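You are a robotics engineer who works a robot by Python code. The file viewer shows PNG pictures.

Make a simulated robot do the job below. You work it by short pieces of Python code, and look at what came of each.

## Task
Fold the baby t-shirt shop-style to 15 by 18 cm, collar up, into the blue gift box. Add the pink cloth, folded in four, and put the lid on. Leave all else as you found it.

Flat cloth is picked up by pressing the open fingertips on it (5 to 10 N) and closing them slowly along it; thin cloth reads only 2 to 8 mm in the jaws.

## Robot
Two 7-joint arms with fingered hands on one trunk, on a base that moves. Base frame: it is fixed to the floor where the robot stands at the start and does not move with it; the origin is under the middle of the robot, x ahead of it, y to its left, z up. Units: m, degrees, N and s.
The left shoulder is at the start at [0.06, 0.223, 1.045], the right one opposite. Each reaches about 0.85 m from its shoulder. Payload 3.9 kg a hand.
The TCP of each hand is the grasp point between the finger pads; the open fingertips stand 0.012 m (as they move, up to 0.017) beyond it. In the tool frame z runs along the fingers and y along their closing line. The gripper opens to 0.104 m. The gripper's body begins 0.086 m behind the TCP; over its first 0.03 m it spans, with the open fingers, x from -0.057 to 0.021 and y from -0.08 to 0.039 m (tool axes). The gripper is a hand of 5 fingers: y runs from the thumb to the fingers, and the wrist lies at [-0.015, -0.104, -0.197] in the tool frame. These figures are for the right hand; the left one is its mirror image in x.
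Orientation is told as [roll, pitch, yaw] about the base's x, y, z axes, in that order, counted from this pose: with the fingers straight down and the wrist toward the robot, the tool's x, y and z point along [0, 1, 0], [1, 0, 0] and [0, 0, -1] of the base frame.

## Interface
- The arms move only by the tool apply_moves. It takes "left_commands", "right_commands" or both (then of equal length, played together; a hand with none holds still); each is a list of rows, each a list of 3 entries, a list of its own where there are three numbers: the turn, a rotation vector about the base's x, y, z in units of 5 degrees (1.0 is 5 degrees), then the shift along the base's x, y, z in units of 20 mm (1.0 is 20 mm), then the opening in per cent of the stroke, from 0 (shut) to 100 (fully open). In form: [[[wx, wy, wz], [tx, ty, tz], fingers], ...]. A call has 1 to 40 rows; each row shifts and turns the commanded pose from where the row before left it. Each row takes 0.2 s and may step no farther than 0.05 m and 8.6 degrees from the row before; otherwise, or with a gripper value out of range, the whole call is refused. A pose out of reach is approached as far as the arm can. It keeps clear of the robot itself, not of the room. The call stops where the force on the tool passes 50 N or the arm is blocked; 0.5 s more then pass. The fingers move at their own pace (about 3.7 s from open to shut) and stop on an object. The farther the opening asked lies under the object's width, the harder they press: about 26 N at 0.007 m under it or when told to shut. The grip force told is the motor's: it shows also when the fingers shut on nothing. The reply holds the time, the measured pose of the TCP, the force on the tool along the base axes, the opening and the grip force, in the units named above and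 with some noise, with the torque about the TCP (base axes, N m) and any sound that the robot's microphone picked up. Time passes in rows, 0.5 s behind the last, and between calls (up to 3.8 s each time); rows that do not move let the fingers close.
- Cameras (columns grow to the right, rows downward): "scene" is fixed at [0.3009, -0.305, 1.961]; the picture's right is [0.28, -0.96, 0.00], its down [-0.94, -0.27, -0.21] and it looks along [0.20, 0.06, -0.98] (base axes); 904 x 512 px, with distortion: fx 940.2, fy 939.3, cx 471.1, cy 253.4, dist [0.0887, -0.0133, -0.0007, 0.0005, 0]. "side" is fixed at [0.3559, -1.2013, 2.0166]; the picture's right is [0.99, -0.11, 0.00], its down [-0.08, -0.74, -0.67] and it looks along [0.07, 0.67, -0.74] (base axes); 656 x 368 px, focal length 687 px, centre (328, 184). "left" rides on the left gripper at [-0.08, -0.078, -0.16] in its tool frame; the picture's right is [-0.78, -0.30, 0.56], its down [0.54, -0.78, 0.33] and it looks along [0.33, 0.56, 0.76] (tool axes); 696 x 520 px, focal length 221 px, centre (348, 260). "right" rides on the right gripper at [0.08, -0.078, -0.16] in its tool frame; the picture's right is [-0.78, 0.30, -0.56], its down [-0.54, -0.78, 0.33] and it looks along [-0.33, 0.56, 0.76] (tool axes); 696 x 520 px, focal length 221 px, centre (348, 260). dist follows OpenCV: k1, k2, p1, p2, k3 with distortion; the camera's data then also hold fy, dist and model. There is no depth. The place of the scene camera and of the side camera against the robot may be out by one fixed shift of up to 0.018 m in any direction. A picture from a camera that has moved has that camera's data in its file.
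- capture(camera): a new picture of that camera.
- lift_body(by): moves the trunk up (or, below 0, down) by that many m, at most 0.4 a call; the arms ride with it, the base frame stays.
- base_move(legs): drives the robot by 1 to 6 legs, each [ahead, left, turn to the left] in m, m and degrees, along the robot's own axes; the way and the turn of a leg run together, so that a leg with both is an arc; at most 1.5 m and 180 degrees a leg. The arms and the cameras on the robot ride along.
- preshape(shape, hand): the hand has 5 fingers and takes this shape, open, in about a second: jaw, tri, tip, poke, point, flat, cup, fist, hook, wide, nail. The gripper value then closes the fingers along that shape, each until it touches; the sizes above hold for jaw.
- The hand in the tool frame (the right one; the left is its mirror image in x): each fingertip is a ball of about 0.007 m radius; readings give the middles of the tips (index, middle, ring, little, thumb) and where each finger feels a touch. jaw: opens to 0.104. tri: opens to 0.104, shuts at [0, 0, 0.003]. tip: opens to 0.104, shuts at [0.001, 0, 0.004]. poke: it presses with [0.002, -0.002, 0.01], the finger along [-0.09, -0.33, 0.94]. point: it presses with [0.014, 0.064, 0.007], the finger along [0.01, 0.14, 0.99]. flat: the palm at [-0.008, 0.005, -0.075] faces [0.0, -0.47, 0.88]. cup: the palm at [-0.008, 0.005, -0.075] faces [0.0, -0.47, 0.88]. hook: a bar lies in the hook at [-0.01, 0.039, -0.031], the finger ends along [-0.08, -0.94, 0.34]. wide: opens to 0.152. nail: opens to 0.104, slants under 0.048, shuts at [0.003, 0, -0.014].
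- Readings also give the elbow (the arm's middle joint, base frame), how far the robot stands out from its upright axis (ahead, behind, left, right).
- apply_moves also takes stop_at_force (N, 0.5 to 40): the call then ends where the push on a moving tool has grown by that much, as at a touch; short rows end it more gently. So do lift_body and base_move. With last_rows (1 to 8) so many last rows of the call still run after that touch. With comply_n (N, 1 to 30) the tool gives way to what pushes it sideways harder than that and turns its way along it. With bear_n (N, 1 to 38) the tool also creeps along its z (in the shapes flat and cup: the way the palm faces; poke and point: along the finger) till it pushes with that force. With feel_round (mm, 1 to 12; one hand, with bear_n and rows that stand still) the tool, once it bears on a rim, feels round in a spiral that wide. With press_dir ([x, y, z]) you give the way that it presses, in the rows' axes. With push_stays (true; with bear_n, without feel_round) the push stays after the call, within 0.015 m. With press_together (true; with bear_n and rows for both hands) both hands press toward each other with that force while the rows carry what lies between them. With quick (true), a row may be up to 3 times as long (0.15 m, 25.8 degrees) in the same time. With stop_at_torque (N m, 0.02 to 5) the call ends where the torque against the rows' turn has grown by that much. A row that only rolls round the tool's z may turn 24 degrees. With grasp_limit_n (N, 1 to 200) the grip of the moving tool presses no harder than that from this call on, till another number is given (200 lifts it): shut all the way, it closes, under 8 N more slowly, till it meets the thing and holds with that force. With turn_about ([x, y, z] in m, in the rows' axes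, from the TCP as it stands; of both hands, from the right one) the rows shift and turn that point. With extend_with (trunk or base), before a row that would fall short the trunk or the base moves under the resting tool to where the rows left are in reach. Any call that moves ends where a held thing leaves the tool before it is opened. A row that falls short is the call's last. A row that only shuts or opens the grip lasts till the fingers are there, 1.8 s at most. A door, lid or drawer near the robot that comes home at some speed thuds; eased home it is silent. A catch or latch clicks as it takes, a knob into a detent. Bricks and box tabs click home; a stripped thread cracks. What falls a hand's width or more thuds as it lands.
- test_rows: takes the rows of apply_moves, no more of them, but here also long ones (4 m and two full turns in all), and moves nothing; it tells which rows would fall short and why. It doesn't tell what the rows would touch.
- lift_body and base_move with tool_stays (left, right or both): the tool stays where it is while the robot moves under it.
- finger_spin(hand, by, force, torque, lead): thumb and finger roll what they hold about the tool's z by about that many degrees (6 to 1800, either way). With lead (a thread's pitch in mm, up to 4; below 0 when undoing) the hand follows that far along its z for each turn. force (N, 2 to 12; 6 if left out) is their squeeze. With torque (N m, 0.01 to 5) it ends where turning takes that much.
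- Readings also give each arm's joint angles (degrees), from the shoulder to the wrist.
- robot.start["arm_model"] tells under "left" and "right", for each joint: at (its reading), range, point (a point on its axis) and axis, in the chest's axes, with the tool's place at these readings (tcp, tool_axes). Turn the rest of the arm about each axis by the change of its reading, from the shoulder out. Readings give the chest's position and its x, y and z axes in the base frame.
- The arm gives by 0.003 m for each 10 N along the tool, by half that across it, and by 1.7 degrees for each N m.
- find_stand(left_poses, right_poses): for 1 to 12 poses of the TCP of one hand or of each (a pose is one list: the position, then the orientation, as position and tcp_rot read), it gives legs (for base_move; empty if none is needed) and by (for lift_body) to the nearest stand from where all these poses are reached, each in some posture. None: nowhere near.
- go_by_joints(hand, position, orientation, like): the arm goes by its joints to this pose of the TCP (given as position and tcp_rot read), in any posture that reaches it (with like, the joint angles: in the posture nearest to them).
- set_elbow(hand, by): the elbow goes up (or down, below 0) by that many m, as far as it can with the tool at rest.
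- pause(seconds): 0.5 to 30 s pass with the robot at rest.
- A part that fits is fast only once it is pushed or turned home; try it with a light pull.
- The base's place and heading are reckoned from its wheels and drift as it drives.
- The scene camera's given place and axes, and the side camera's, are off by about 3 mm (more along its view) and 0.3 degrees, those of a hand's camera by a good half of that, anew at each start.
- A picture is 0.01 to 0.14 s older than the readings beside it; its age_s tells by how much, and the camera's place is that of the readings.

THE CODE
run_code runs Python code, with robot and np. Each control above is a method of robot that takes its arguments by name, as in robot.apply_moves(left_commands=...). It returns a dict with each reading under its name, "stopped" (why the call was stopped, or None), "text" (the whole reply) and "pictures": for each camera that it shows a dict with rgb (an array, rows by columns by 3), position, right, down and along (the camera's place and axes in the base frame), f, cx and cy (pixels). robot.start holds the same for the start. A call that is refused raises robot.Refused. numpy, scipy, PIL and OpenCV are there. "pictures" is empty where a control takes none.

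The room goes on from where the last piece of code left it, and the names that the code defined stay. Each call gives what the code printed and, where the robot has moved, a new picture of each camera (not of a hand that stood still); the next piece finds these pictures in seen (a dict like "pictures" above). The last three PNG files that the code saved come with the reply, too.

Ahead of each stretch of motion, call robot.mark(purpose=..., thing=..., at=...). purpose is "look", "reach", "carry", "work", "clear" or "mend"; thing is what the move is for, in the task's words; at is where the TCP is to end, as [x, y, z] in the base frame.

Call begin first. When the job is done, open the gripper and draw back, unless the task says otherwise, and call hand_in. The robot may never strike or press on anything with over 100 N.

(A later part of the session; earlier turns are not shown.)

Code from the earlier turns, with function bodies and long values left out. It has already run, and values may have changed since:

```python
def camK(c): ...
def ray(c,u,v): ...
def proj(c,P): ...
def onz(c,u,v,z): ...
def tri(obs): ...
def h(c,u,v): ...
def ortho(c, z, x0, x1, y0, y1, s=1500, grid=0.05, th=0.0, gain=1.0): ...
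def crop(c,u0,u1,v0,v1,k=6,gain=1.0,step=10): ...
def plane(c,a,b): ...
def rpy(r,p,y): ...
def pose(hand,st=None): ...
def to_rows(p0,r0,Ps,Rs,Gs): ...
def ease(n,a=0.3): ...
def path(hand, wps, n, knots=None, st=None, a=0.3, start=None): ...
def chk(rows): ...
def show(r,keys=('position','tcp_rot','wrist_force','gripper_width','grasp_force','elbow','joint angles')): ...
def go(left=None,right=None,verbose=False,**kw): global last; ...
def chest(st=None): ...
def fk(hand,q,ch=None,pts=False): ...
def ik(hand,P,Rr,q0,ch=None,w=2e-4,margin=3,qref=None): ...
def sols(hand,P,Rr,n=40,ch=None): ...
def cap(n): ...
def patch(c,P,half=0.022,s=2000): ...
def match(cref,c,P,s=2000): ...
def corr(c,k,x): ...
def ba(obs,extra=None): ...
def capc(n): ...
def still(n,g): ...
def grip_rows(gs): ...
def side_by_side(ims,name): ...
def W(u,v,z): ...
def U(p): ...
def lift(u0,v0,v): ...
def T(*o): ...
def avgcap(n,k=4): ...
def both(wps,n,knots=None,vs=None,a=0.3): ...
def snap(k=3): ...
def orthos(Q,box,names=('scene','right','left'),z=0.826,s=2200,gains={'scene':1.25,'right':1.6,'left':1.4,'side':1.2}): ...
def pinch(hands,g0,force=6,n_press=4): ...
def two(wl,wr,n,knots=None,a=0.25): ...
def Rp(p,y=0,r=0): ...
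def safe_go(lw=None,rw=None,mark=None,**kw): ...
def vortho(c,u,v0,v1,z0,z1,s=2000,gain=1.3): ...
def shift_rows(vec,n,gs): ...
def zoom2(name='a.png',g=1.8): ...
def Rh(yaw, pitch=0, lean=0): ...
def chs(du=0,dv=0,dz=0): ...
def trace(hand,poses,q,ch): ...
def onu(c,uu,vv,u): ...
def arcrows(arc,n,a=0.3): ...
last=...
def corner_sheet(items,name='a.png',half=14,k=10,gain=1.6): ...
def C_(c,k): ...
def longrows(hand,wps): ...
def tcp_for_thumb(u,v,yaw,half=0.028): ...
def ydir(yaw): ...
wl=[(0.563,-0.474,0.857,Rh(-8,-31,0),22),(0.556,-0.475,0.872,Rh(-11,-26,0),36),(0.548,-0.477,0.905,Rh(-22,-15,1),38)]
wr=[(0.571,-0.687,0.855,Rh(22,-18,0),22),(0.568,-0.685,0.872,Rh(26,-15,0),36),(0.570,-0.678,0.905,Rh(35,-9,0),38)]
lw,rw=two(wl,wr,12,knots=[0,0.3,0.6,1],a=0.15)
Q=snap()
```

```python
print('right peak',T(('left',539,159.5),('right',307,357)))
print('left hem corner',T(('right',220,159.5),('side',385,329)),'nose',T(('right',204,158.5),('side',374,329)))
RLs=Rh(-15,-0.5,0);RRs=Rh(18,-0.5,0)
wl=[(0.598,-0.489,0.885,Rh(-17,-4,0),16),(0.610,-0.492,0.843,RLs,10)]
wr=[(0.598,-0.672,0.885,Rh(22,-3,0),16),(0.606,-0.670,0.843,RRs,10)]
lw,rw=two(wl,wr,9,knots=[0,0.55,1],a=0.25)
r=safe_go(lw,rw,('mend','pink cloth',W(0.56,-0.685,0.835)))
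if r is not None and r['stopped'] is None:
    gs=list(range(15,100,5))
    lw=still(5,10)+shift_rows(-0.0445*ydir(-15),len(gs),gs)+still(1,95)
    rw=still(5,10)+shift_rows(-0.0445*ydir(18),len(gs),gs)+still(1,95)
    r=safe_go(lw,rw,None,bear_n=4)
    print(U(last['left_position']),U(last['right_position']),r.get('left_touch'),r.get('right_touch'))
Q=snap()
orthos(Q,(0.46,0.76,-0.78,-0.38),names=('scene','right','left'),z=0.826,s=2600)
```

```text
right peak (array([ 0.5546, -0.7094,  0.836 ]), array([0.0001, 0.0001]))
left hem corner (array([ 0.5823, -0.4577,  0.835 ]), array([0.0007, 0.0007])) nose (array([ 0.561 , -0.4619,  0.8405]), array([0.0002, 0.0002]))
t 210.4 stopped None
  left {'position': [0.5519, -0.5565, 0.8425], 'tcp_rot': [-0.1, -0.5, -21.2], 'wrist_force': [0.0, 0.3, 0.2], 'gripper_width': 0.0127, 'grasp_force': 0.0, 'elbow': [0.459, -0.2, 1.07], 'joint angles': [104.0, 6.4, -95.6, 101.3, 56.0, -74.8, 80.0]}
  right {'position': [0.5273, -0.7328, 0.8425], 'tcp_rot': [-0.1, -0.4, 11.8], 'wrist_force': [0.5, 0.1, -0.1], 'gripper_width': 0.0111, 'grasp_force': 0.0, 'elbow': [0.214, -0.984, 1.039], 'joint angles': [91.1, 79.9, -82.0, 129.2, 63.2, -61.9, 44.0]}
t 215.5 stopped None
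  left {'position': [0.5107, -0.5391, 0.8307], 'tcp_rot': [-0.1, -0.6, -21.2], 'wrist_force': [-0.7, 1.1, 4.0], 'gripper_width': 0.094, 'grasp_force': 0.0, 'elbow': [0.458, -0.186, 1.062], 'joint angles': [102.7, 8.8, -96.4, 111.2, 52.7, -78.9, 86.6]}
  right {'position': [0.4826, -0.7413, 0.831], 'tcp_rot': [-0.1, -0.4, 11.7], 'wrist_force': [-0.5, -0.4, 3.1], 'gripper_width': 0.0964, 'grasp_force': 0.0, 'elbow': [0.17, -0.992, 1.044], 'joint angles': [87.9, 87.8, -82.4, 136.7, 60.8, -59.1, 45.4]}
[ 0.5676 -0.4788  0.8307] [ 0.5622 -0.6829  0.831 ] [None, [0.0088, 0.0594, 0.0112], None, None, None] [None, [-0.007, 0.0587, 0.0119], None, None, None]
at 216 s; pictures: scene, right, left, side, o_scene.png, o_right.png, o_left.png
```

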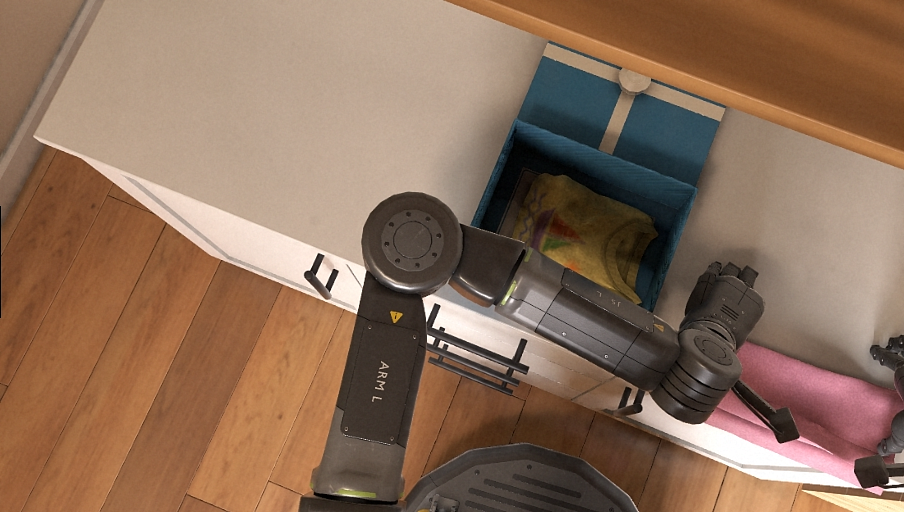

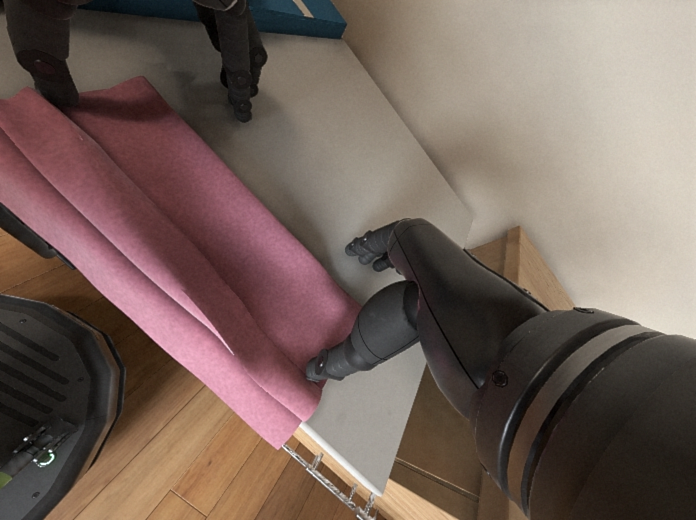

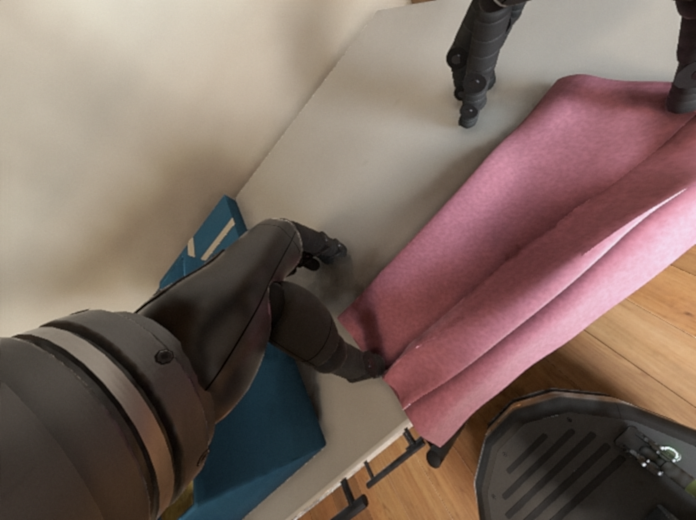

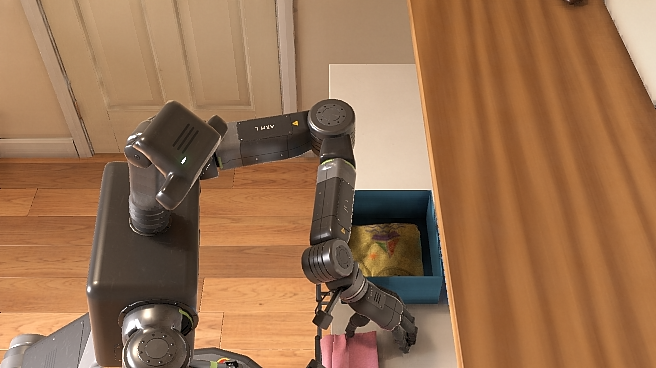

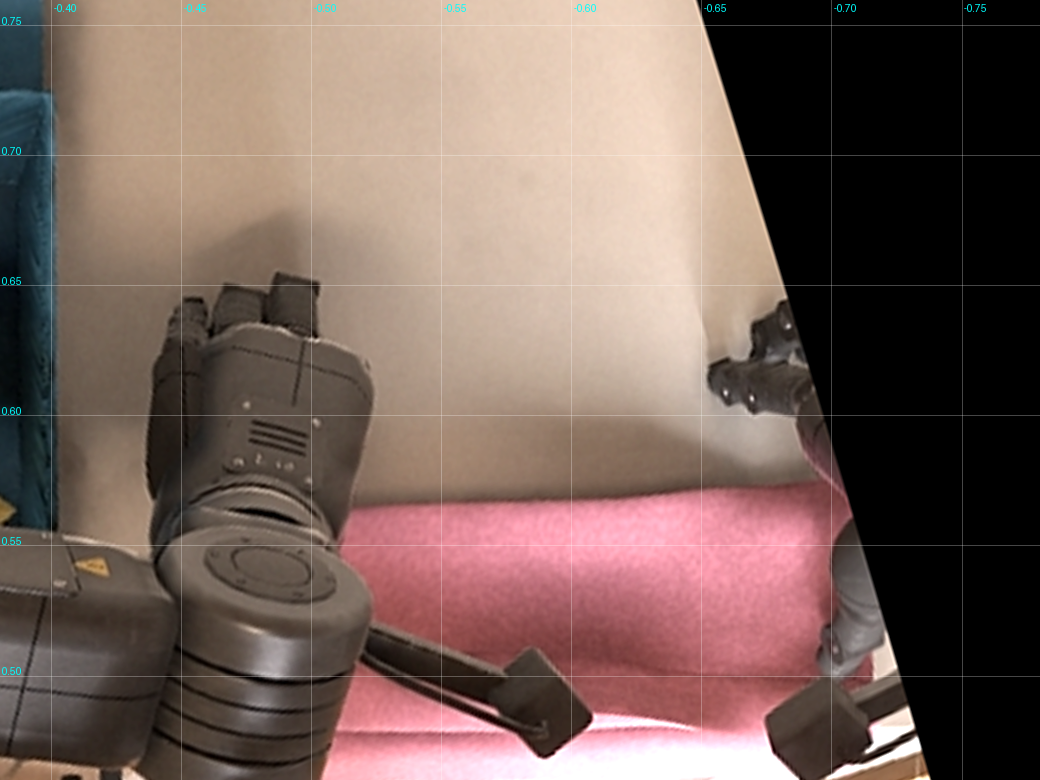

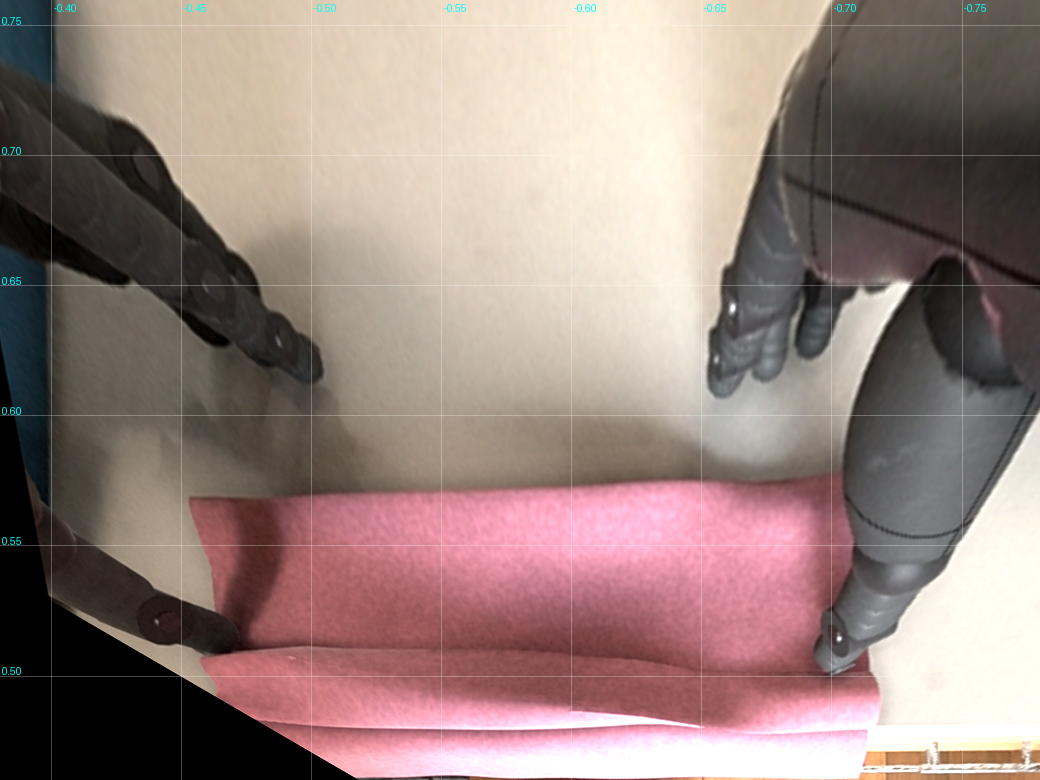

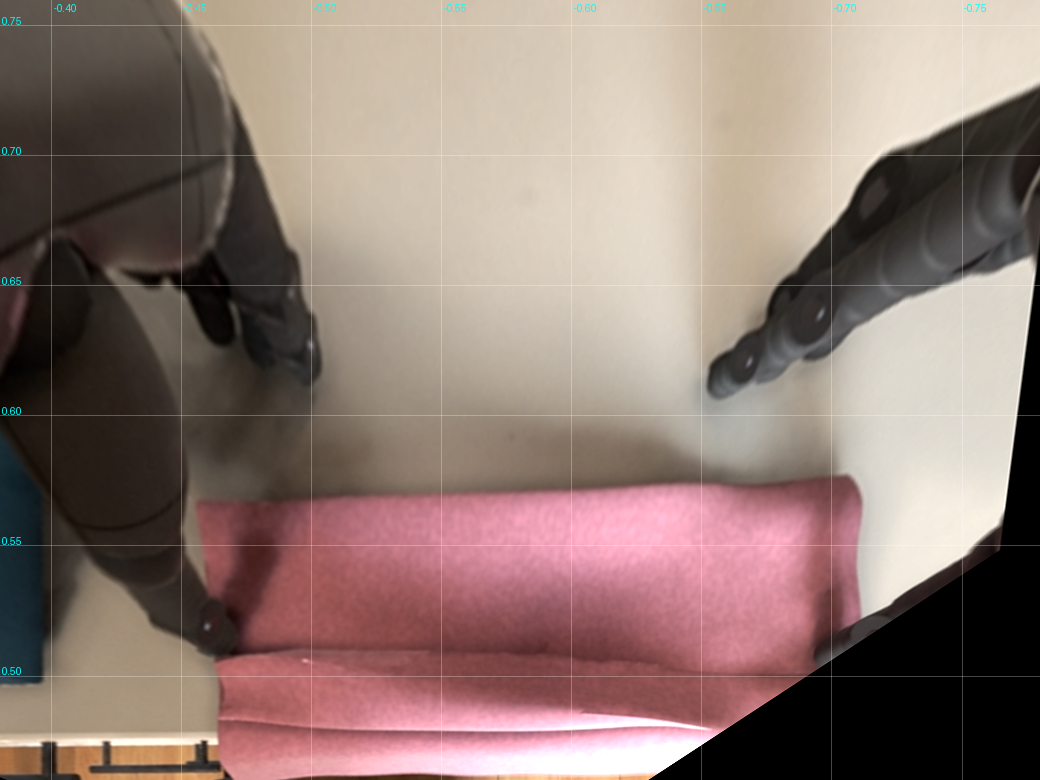

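```python
print(last['left_fingertips']);print(last['right_fingertips']);print(r['text'])
side_by_side([crop(Q['right'],0,170,50,190,k=5,gain=1.9),crop(Q['right'],200,370,310,450,k=5,gain=1.5)],'a.png')
side_by_side([crop(Q['left'],320,490,310,450,k=5,gain=1.6),crop(Q['left'],526,696,60,200,k=5,gain=1.2)],'b.png')
side_by_side([crop(Q['scene'],764,904,340,500,k=5,gain=1.1),crop(Q['side'],310,400,308,368,k=10,gain=1.2)],'c.png')
```

```text
[[-0.0054, 0.0552, 0.0045], [0.0111, 0.0572, 0.0044], [0.0273, 0.0577, 0.0009], [0.0423, 0.0545, -0.0177], [0.0013, -0.0581, 0.0012]]
[[0.0058, 0.0558, 0.0035], [-0.0112, 0.0571, 0.0041], [-0.0286, 0.0569, 0.0017], [-0.0425, 0.055, -0.0173], [-0.001, -0.0594, 0.0017]]
time_s: 215.5
left_position: [0.5107, -0.5391, 0.8307]
left_tcp_rot: [-0.1, -0.6, -21.2]
left_wrist_force: [-0.7, 1.1, 4.0]
left_torque: [0.0, 0.1, -0.04]
left_gripper_width: 0.094
left_grasp_force: 0.0
left_shape: jaw
left_fingertips: [[-0.0054, 0.0552, 0.0045], [0.0111, 0.0572, 0.0044], [0.0273, 0.0577, 0.0009], [0.0423, 0.0545, -0.0177], [0.0013, -0.0581, 0.0012]]
left_touch: [-, [0.0088, 0.0594, 0.0112], -, -, -]
left_joint angles: [102.7, 8.8, -96.4, 111.2, 52.7, -78.9, 86.6]
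left_elbow: [0.458, -0.186, 1.062]
right_position: [0.4826, -0.7413, 0.831]
right_tcp_rot: [-0.1, -0.4, 11.7]
right_wrist_force: [-0.5, -0.4, 3.1]
right_torque: [0.01, 0.15, 0.04]
right_gripper_width: 0.0964
right_grasp_force: 0.0
right_shape: jaw
right_fingertips: [[0.0058, 0.0558, 0.0035], [-0.0112, 0.0571, 0.0041], [-0.0286, 0.0569, 0.0017], [-0.0425, 0.055, -0.0173], [-0.001, -0.0594, 0.0017]]
right_touch: [-, [-0.007, 0.0587, 0.0119], -, -, -]
right_joint angles: [87.9, 87.8, -82.4, 136.7, 60.8, -59.1, 45.4]
right_elbow: [0.17, -0.992, 1.044]
left joints allow a turn about the tool's z of: [220.0, -110.0]
right joints allow a turn about the tool's z of: [110.0, -220.0]
trunk travel left (down, up): [-0.172, 0.219]
robot x, y, heading: [0.0707, -0.4377, 0.7]
stands out: [0.51, 0.42, 0.31, 0.62]
chest position: [0.0946, -0.4444, 1.0541]
chest axes: [[0.9853, 0.0075, -0.1709], [-0.0074, 1.0, 0.0016], [0.1709, -0.0003, 0.9853]]
at 216 s; pictures: a.png, b.png, c.png
```

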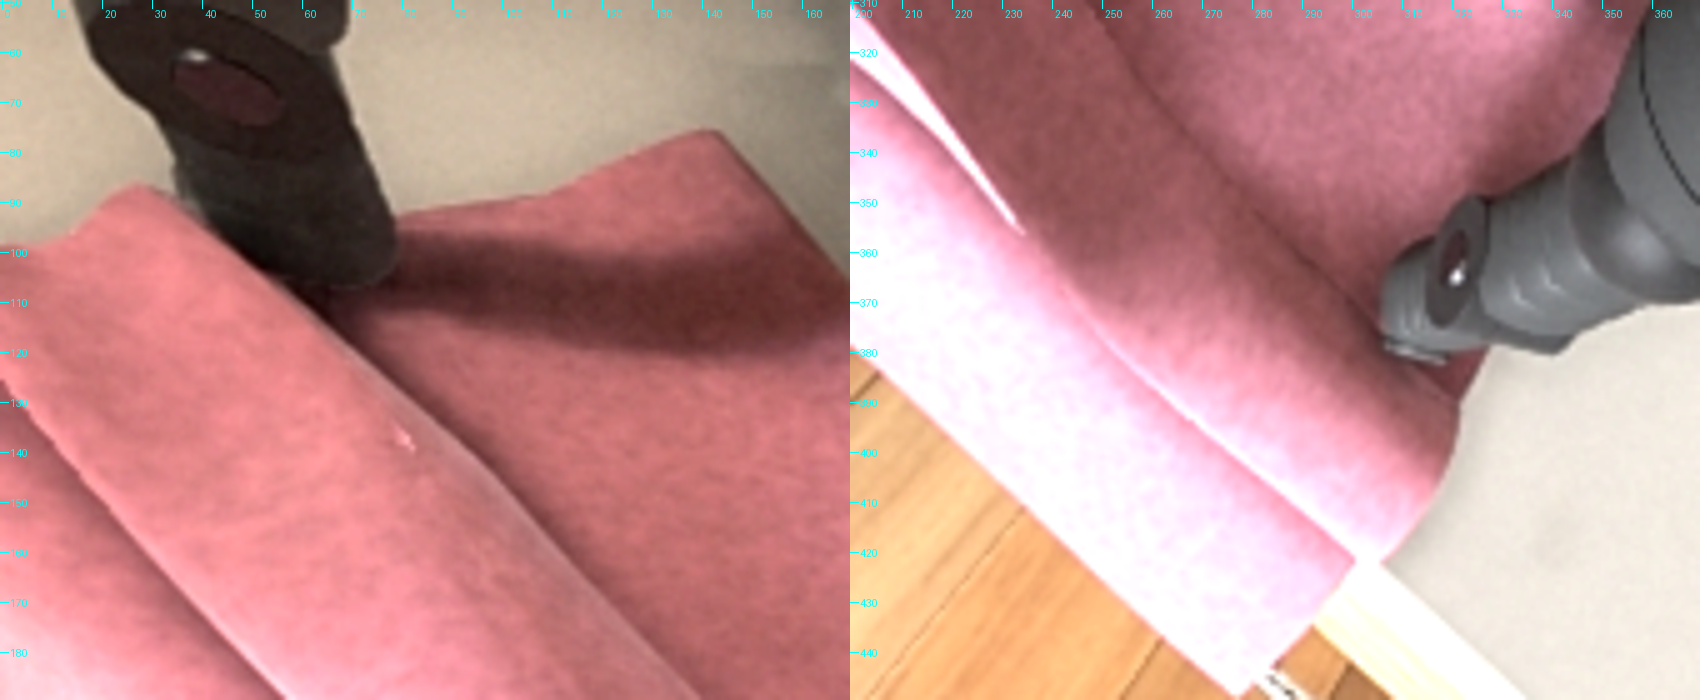

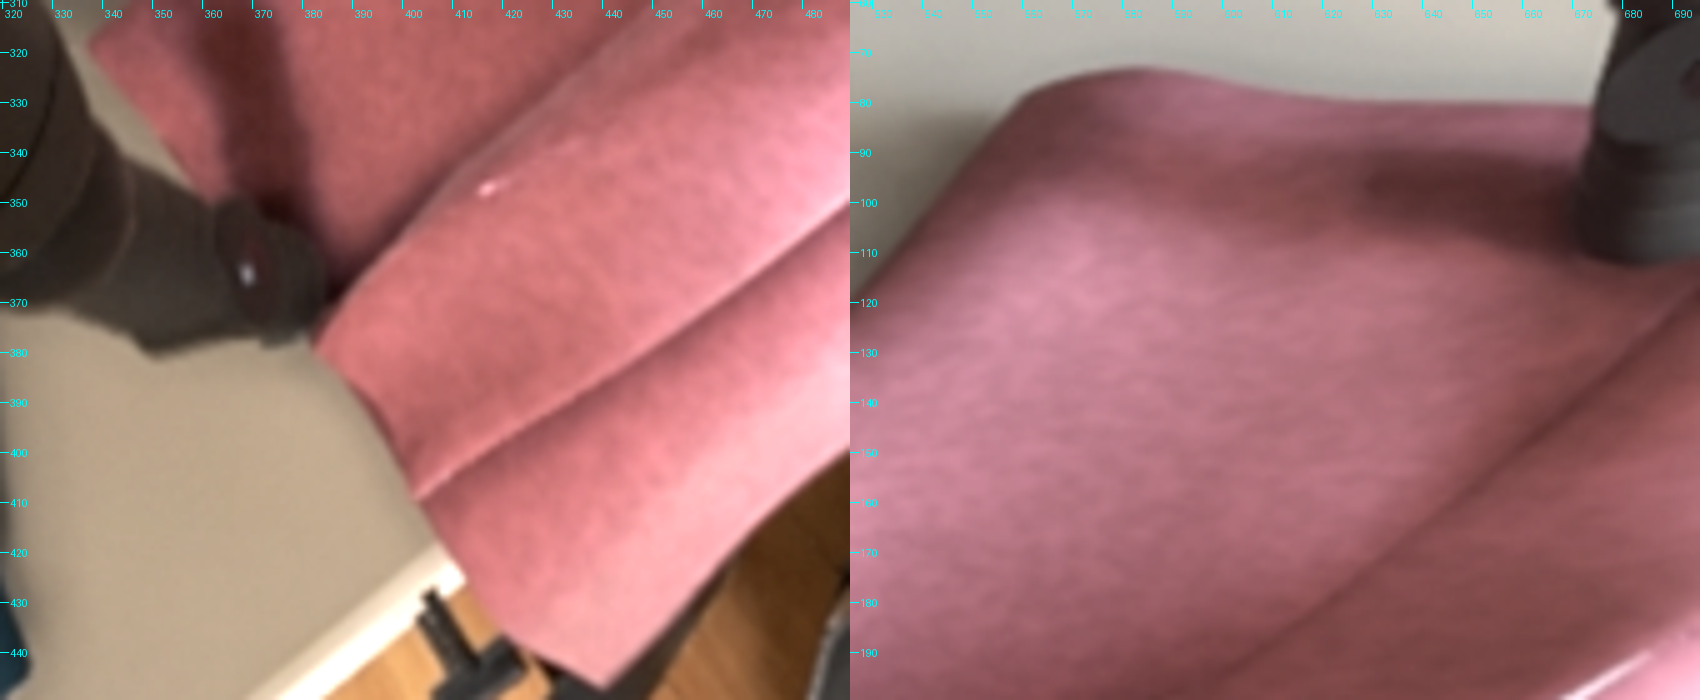

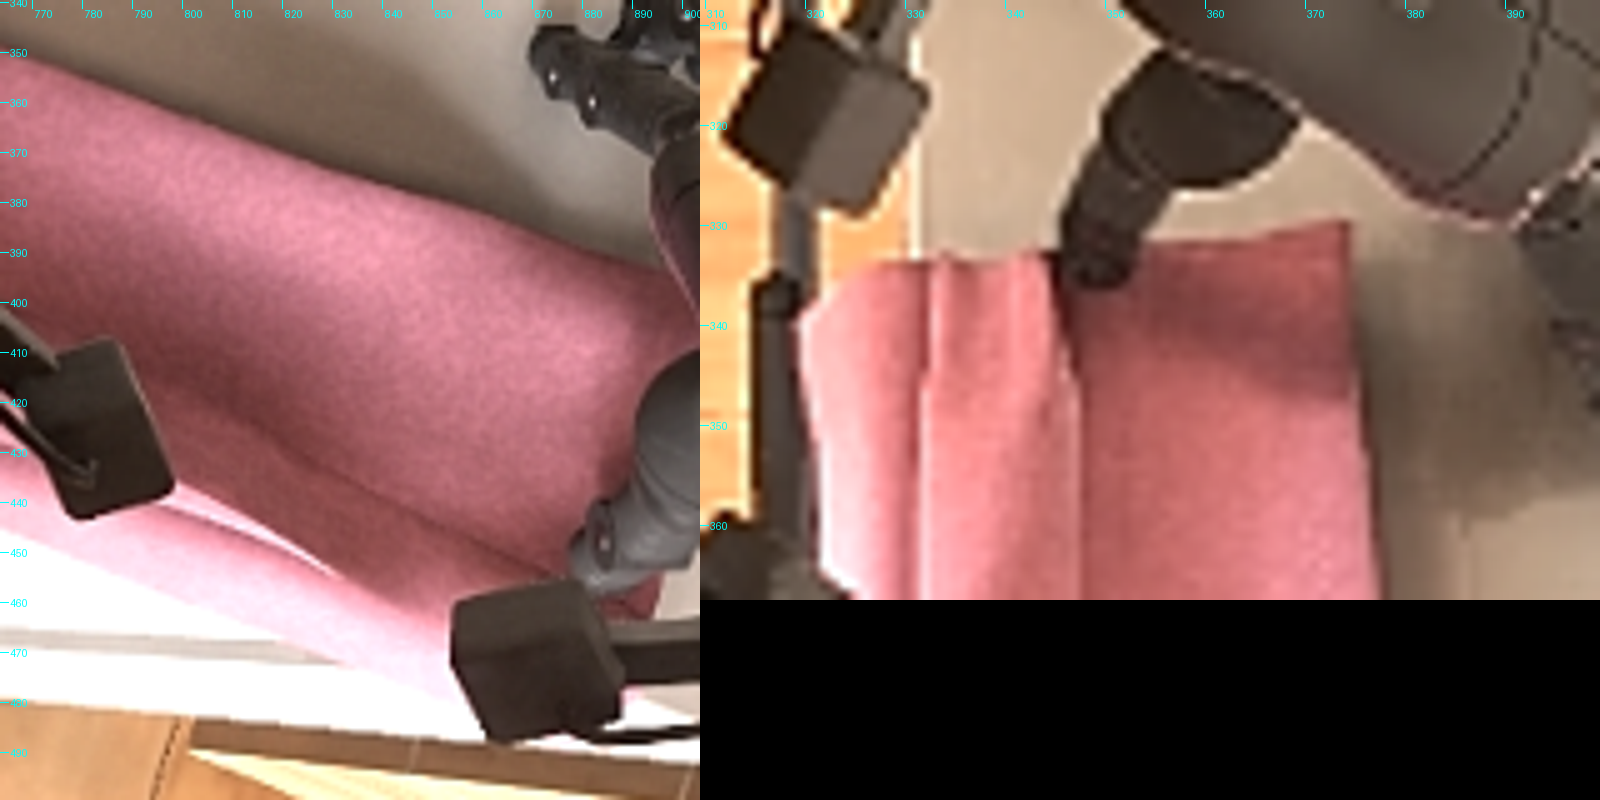

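```python
RLs=Rh(-14,1,0);RRs=Rh(17,1,0)
a=U(last['left_position']);b=U(last['right_position'])
wl=[(a[0],a[1],0.846,Rh(-15,0,0),85),(0.561,-0.487,0.849,RLs,45),(0.5585,-0.490,0.842,RLs,34)]
wr=[(b[0],b[1],0.846,Rh(18,0,0),85),(0.564,-0.681,0.849,RRs,45),(0.564,-0.6805,0.842,RRs,34)]
lw,rw=two(wl,wr,14,knots=[0,0.2,0.8,1],a=0.1)
r=safe_go(lw,rw,('mend','pink cloth',W(0.564,-0.68,0.833)))
Q=snap()
orthos(Q,(0.42,0.72,-0.78,-0.38),names=('right','left'),z=0.830,s=2600)
```

```text
t 221.8 stopped None
  left {'position': [0.501, -0.5496, 0.8407], 'tcp_rot': [0.1, 0.7, -20.7], 'wrist_force': [0.1, 0.3, 0.4], 'gripper_width': 0.0348, 'grasp_force': 0.0, 'elbow': [0.459, -0.2, 1.067], 'joint angles': [103.4, 6.5, -94.5, 110.3, 55.4, -81.5, 87.0]}
  right {'position': [0.4852, -0.7393, 0.8401], 'tcp_rot': [0.0, 1.1, 10.8], 'wrist_force': [0.4, 0.1, -0.1], 'gripper_width': 0.0343, 'grasp_force': 0.2, 'elbow': [0.179, -0.991, 1.043], 'joint angles': [88.9, 86.1, -80.4, 136.0, 63.7, -62.9, 45.7]}
at 222 s; pictures: scene, right, left, side, o_right.png, o_left.png
```

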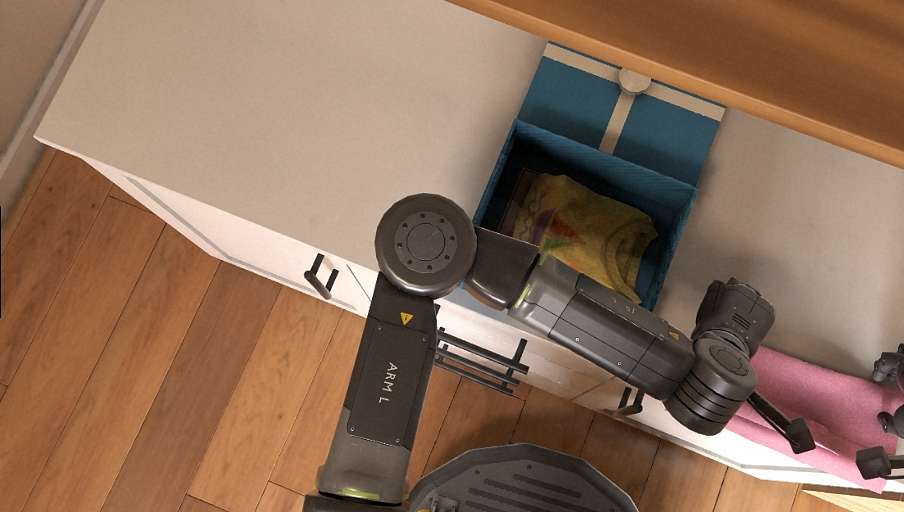

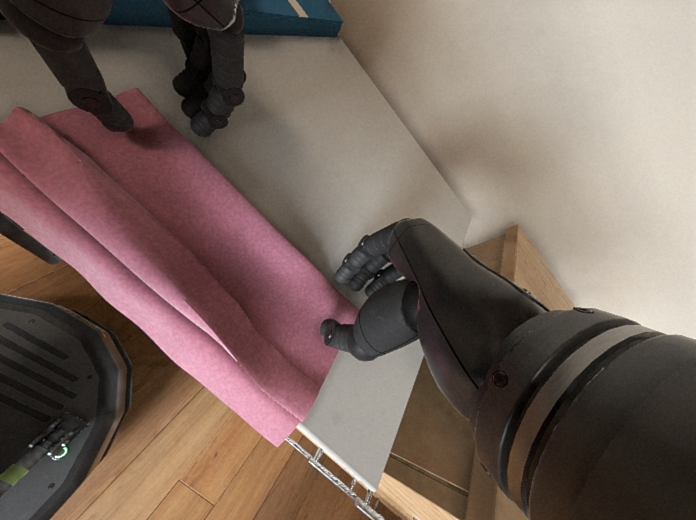

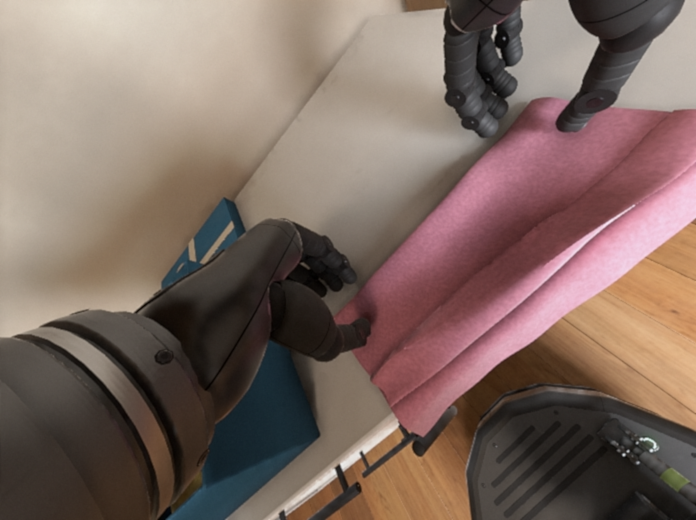

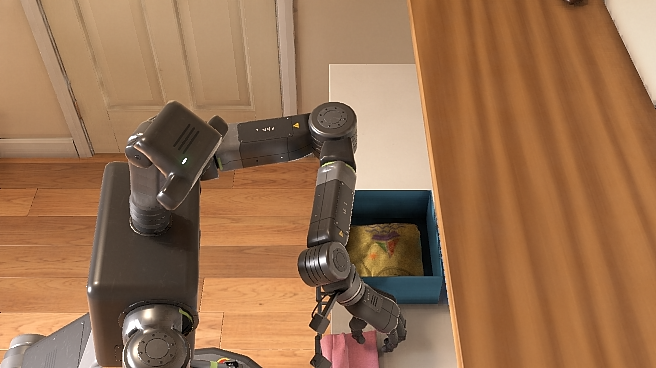

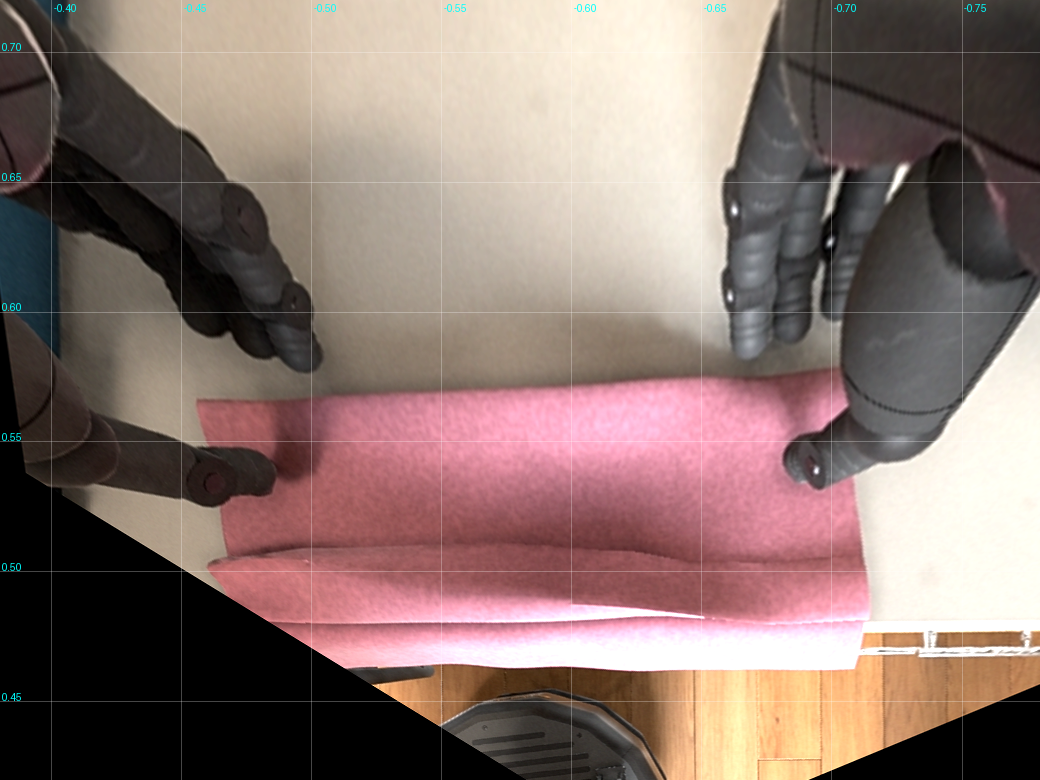

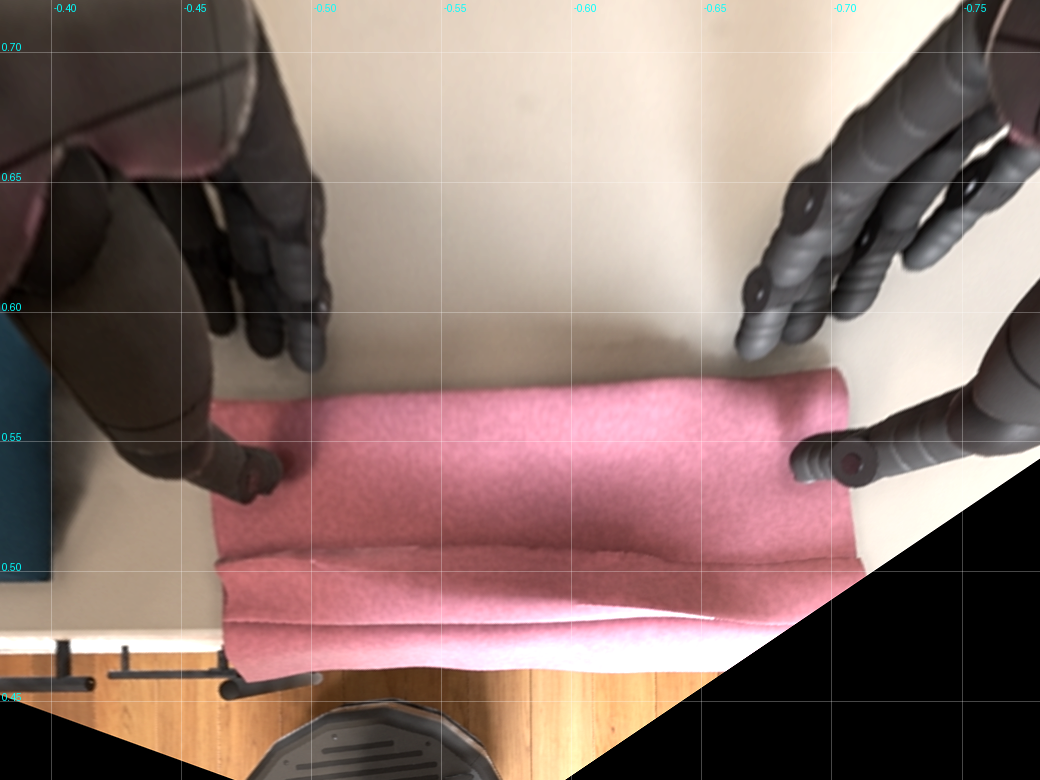

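```python
gs=[30,25,20,15,10,5,0]
lw=still(6,34)+shift_rows(-0.004*ydir(-14),7,gs)+still(3,0)
rw=still(6,34)+shift_rows(-0.004*ydir(17),7,gs)+still(3,0)
r=go(left=lw,right=rw,bear_n=6.5,grasp_limit_n=14)
print(last['left_fingertips']);print(last['right_fingertips'])
Q=snap()
side_by_side([crop(Q['right'],60,220,50,210,k=5,gain=1.9),crop(Q['left'],476,636,50,210,k=5,gain=1.3)],'a.png')
side_by_side([crop(Q['left'],290,450,240,400,k=5,gain=1.6),crop(Q['right'],246,406,240,400,k=5,gain=1.5)],'b.png')
```

```text
t 226.5 stopped None
  left {'position': [0.4977, -0.5485, 0.8317], 'tcp_rot': [-0.1, 0.4, -20.1], 'wrist_force': [1.0, -1.0, 7.6], 'gripper_width': 0.0057, 'grasp_force': 14.0, 'elbow': [0.459, -0.2, 1.06], 'joint angles': [102.2, 6.4, -95.3, 111.0, 53.5, -81.8, 88.6]}
  right {'position': [0.4822, -0.7394, 0.8311], 'tcp_rot': [0.0, 0.7, 10.7], 'wrist_force': [2.3, -0.1, 6.9], 'gripper_width': 0.0105, 'grasp_force': 13.6, 'elbow': [0.175, -0.991, 1.043], 'joint angles': [87.2, 86.8, -81.1, 136.6, 61.2, -61.0, 46.6]}
[[-0.0056, 0.0108, 0.0045], [0.0105, 0.0094, 0.0029], [0.0272, 0.0061, 0.0014], [0.0427, 0.0086, -0.0121], [-0.0002, -0.0024, 0.0001]]
[[0.0058, 0.0103, 0.0032], [-0.0117, 0.0119, 0.0036], [-0.0279, 0.0084, -0.0008], [-0.0424, 0.0103, -0.0121], [0.0016, -0.0032, 0.0001]]
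at 227 s; pictures: scene, right, left, side, a.png, b.png
```

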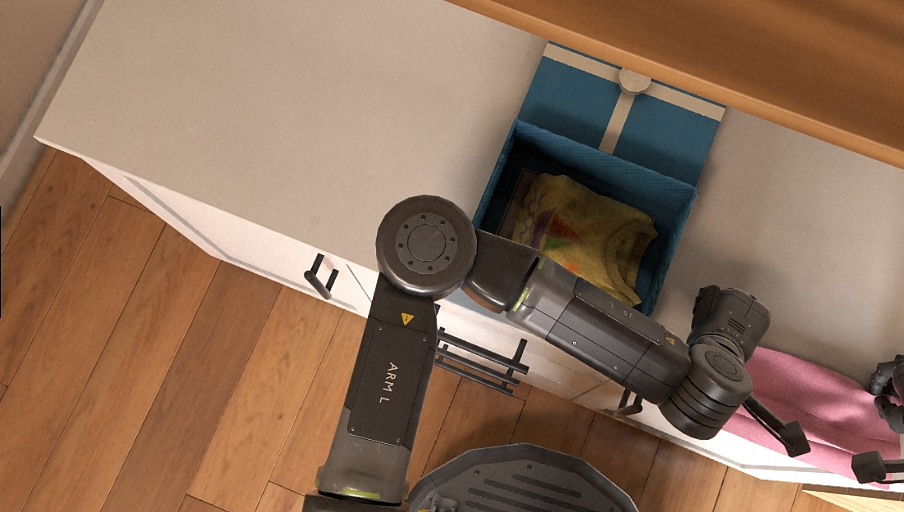

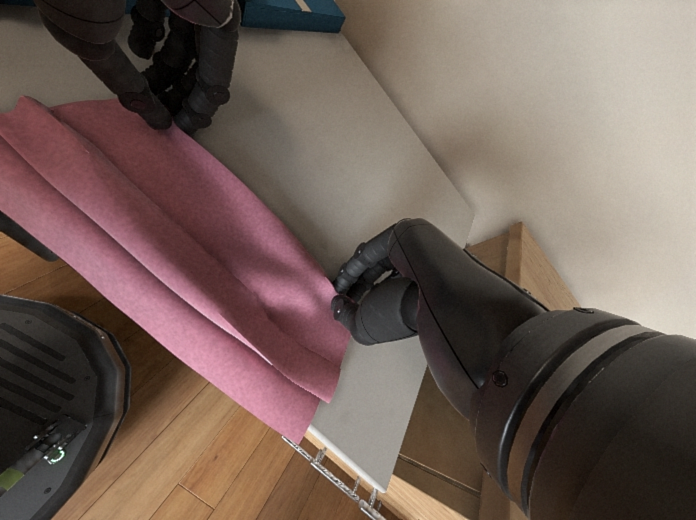

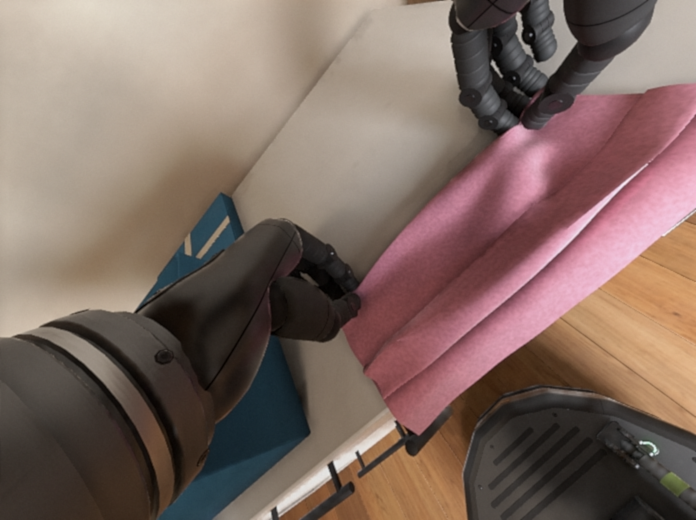

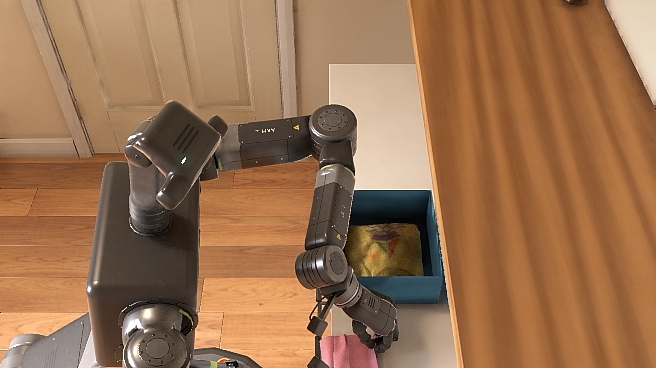

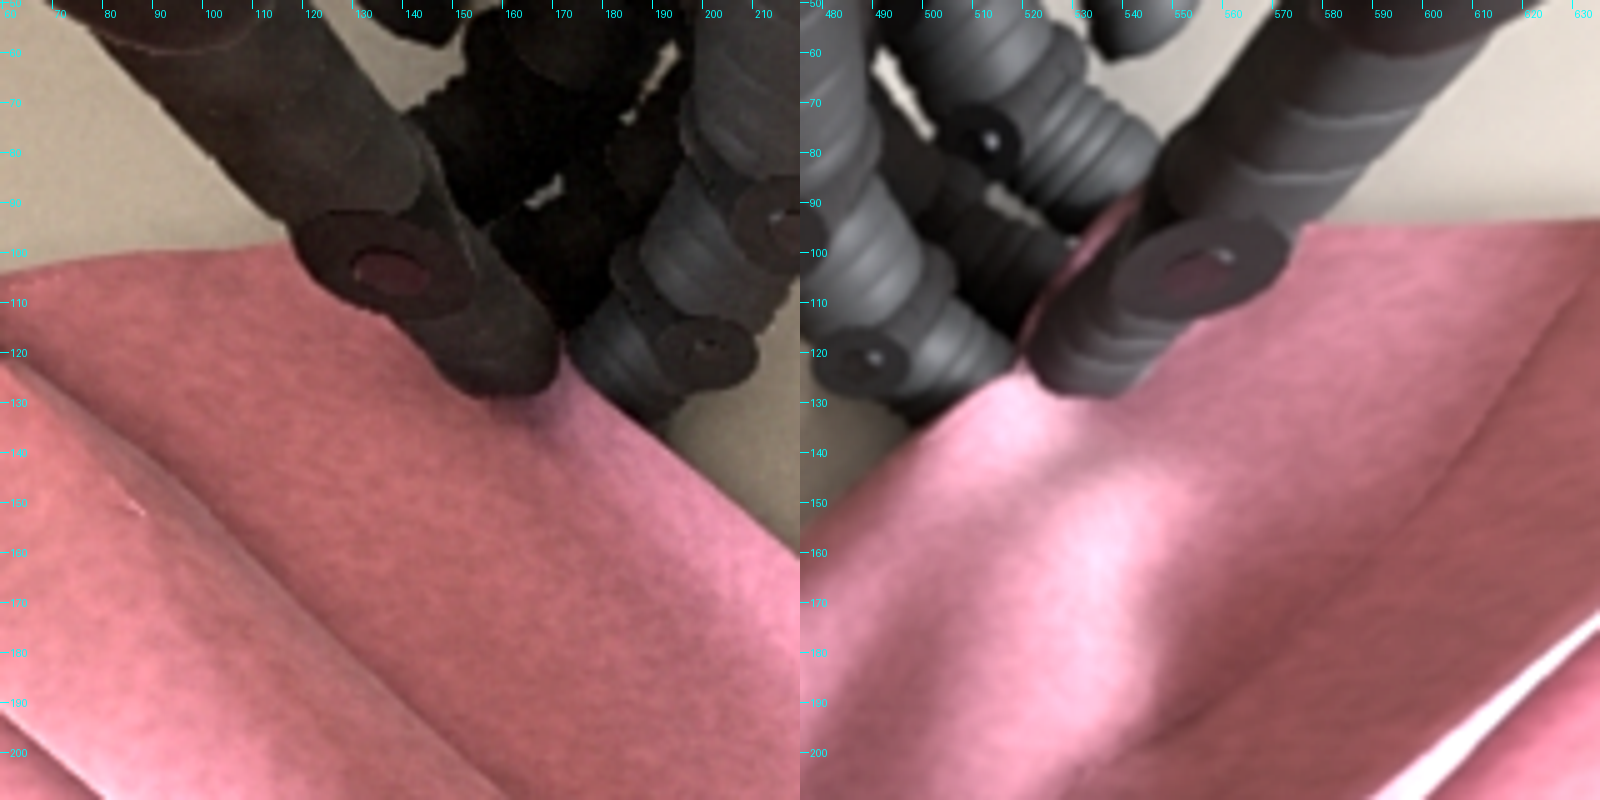

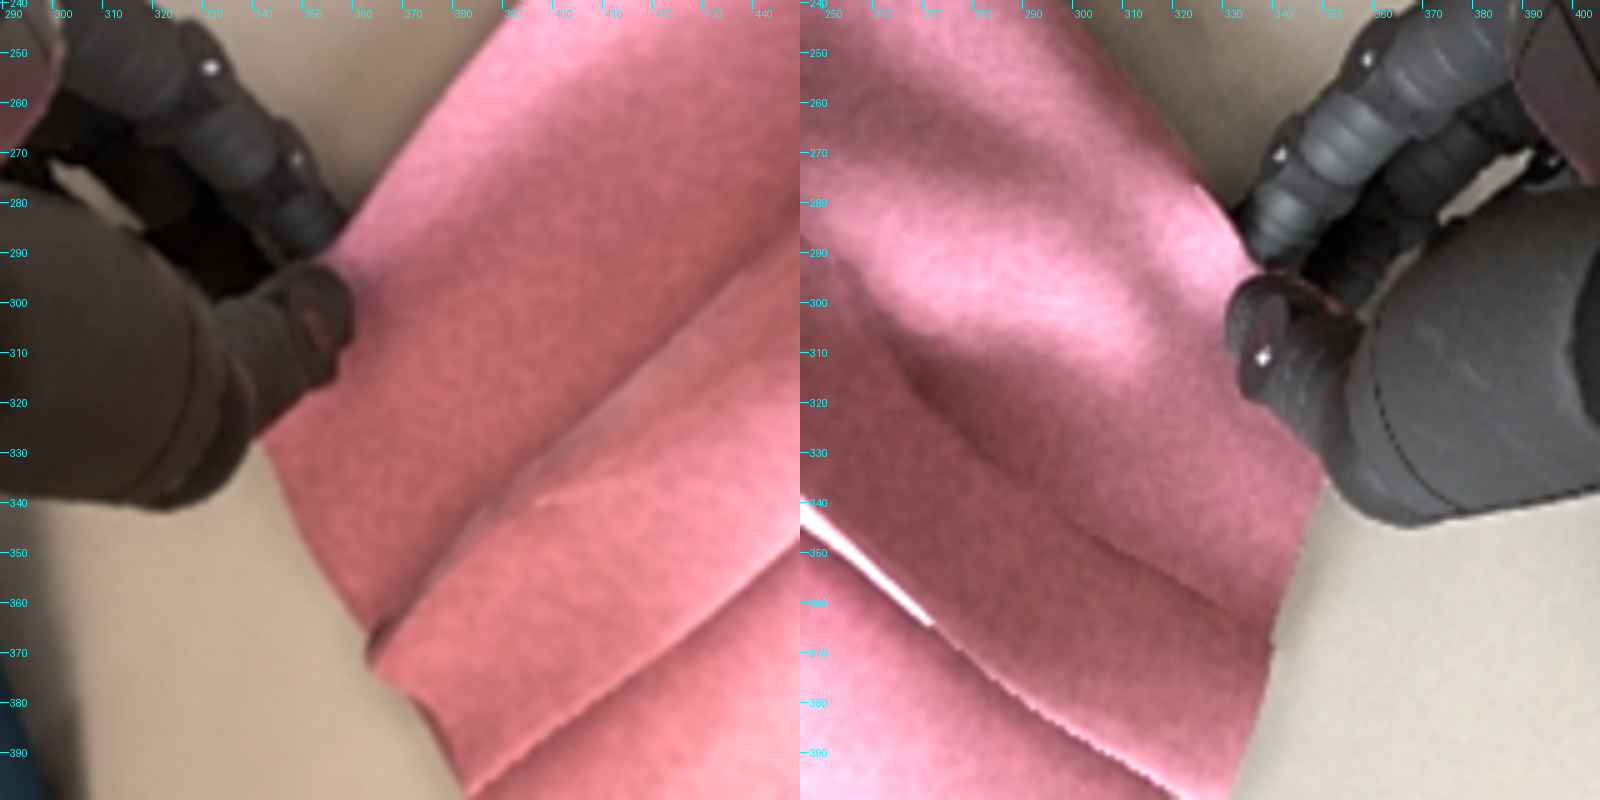

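```python
a=U(last['left_position']);b=U(last['right_position']);print(a,b)
wl=[(a[0]+0.004,a[1],0.85,RLs,0),(0.574,a[1]+0.001,0.90,Rh(-14,0,0),0),(0.575,a[1]+0.002,0.972,Rh(-14,-2,0),0)]
wr=[(b[0]+0.004,b[1],0.85,RRs,0),(0.578,b[1]-0.001,0.90,Rh(17,0,0),0),(0.577,b[1]-0.002,0.972,Rh(17,-2,0),0)]
lw,rw=two(wl,wr,14,knots=[0,0.18,0.55,1],a=0.25)
r=safe_go(lw,rw,('mend','pink cloth',W(0.577,b[1],0.972)))
Q=snap()
```

```text
[ 0.5557 -0.4896  0.8317] [ 0.5616 -0.681   0.8311]
t 230.0 stopped None
  left {'position': [0.5164, -0.549, 0.9689], 'tcp_rot': [0.3, -1.3, -20.5], 'wrist_force': [-0.1, -0.3, 0.0], 'gripper_width': 0.0035, 'grasp_force': 14.0, 'elbow': [0.448, -0.196, 1.131], 'joint angles': [114.2, 7.1, -82.0, 105.3, 68.7, -87.7, 77.9]}
  right {'position': [0.4957, -0.7432, 0.9694], 'tcp_rot': [0.3, -1.7, 10.7], 'wrist_force': [0.0, 0.5, 0.0], 'gripper_width': 0.0078, 'grasp_force': 14.3, 'elbow': [0.199, -0.987, 1.057], 'joint angles': [101.1, 82.3, -64.7, 130.5, 83.5, -79.5, 39.0]}
at 231 s; pictures: scene, right, left, side
```

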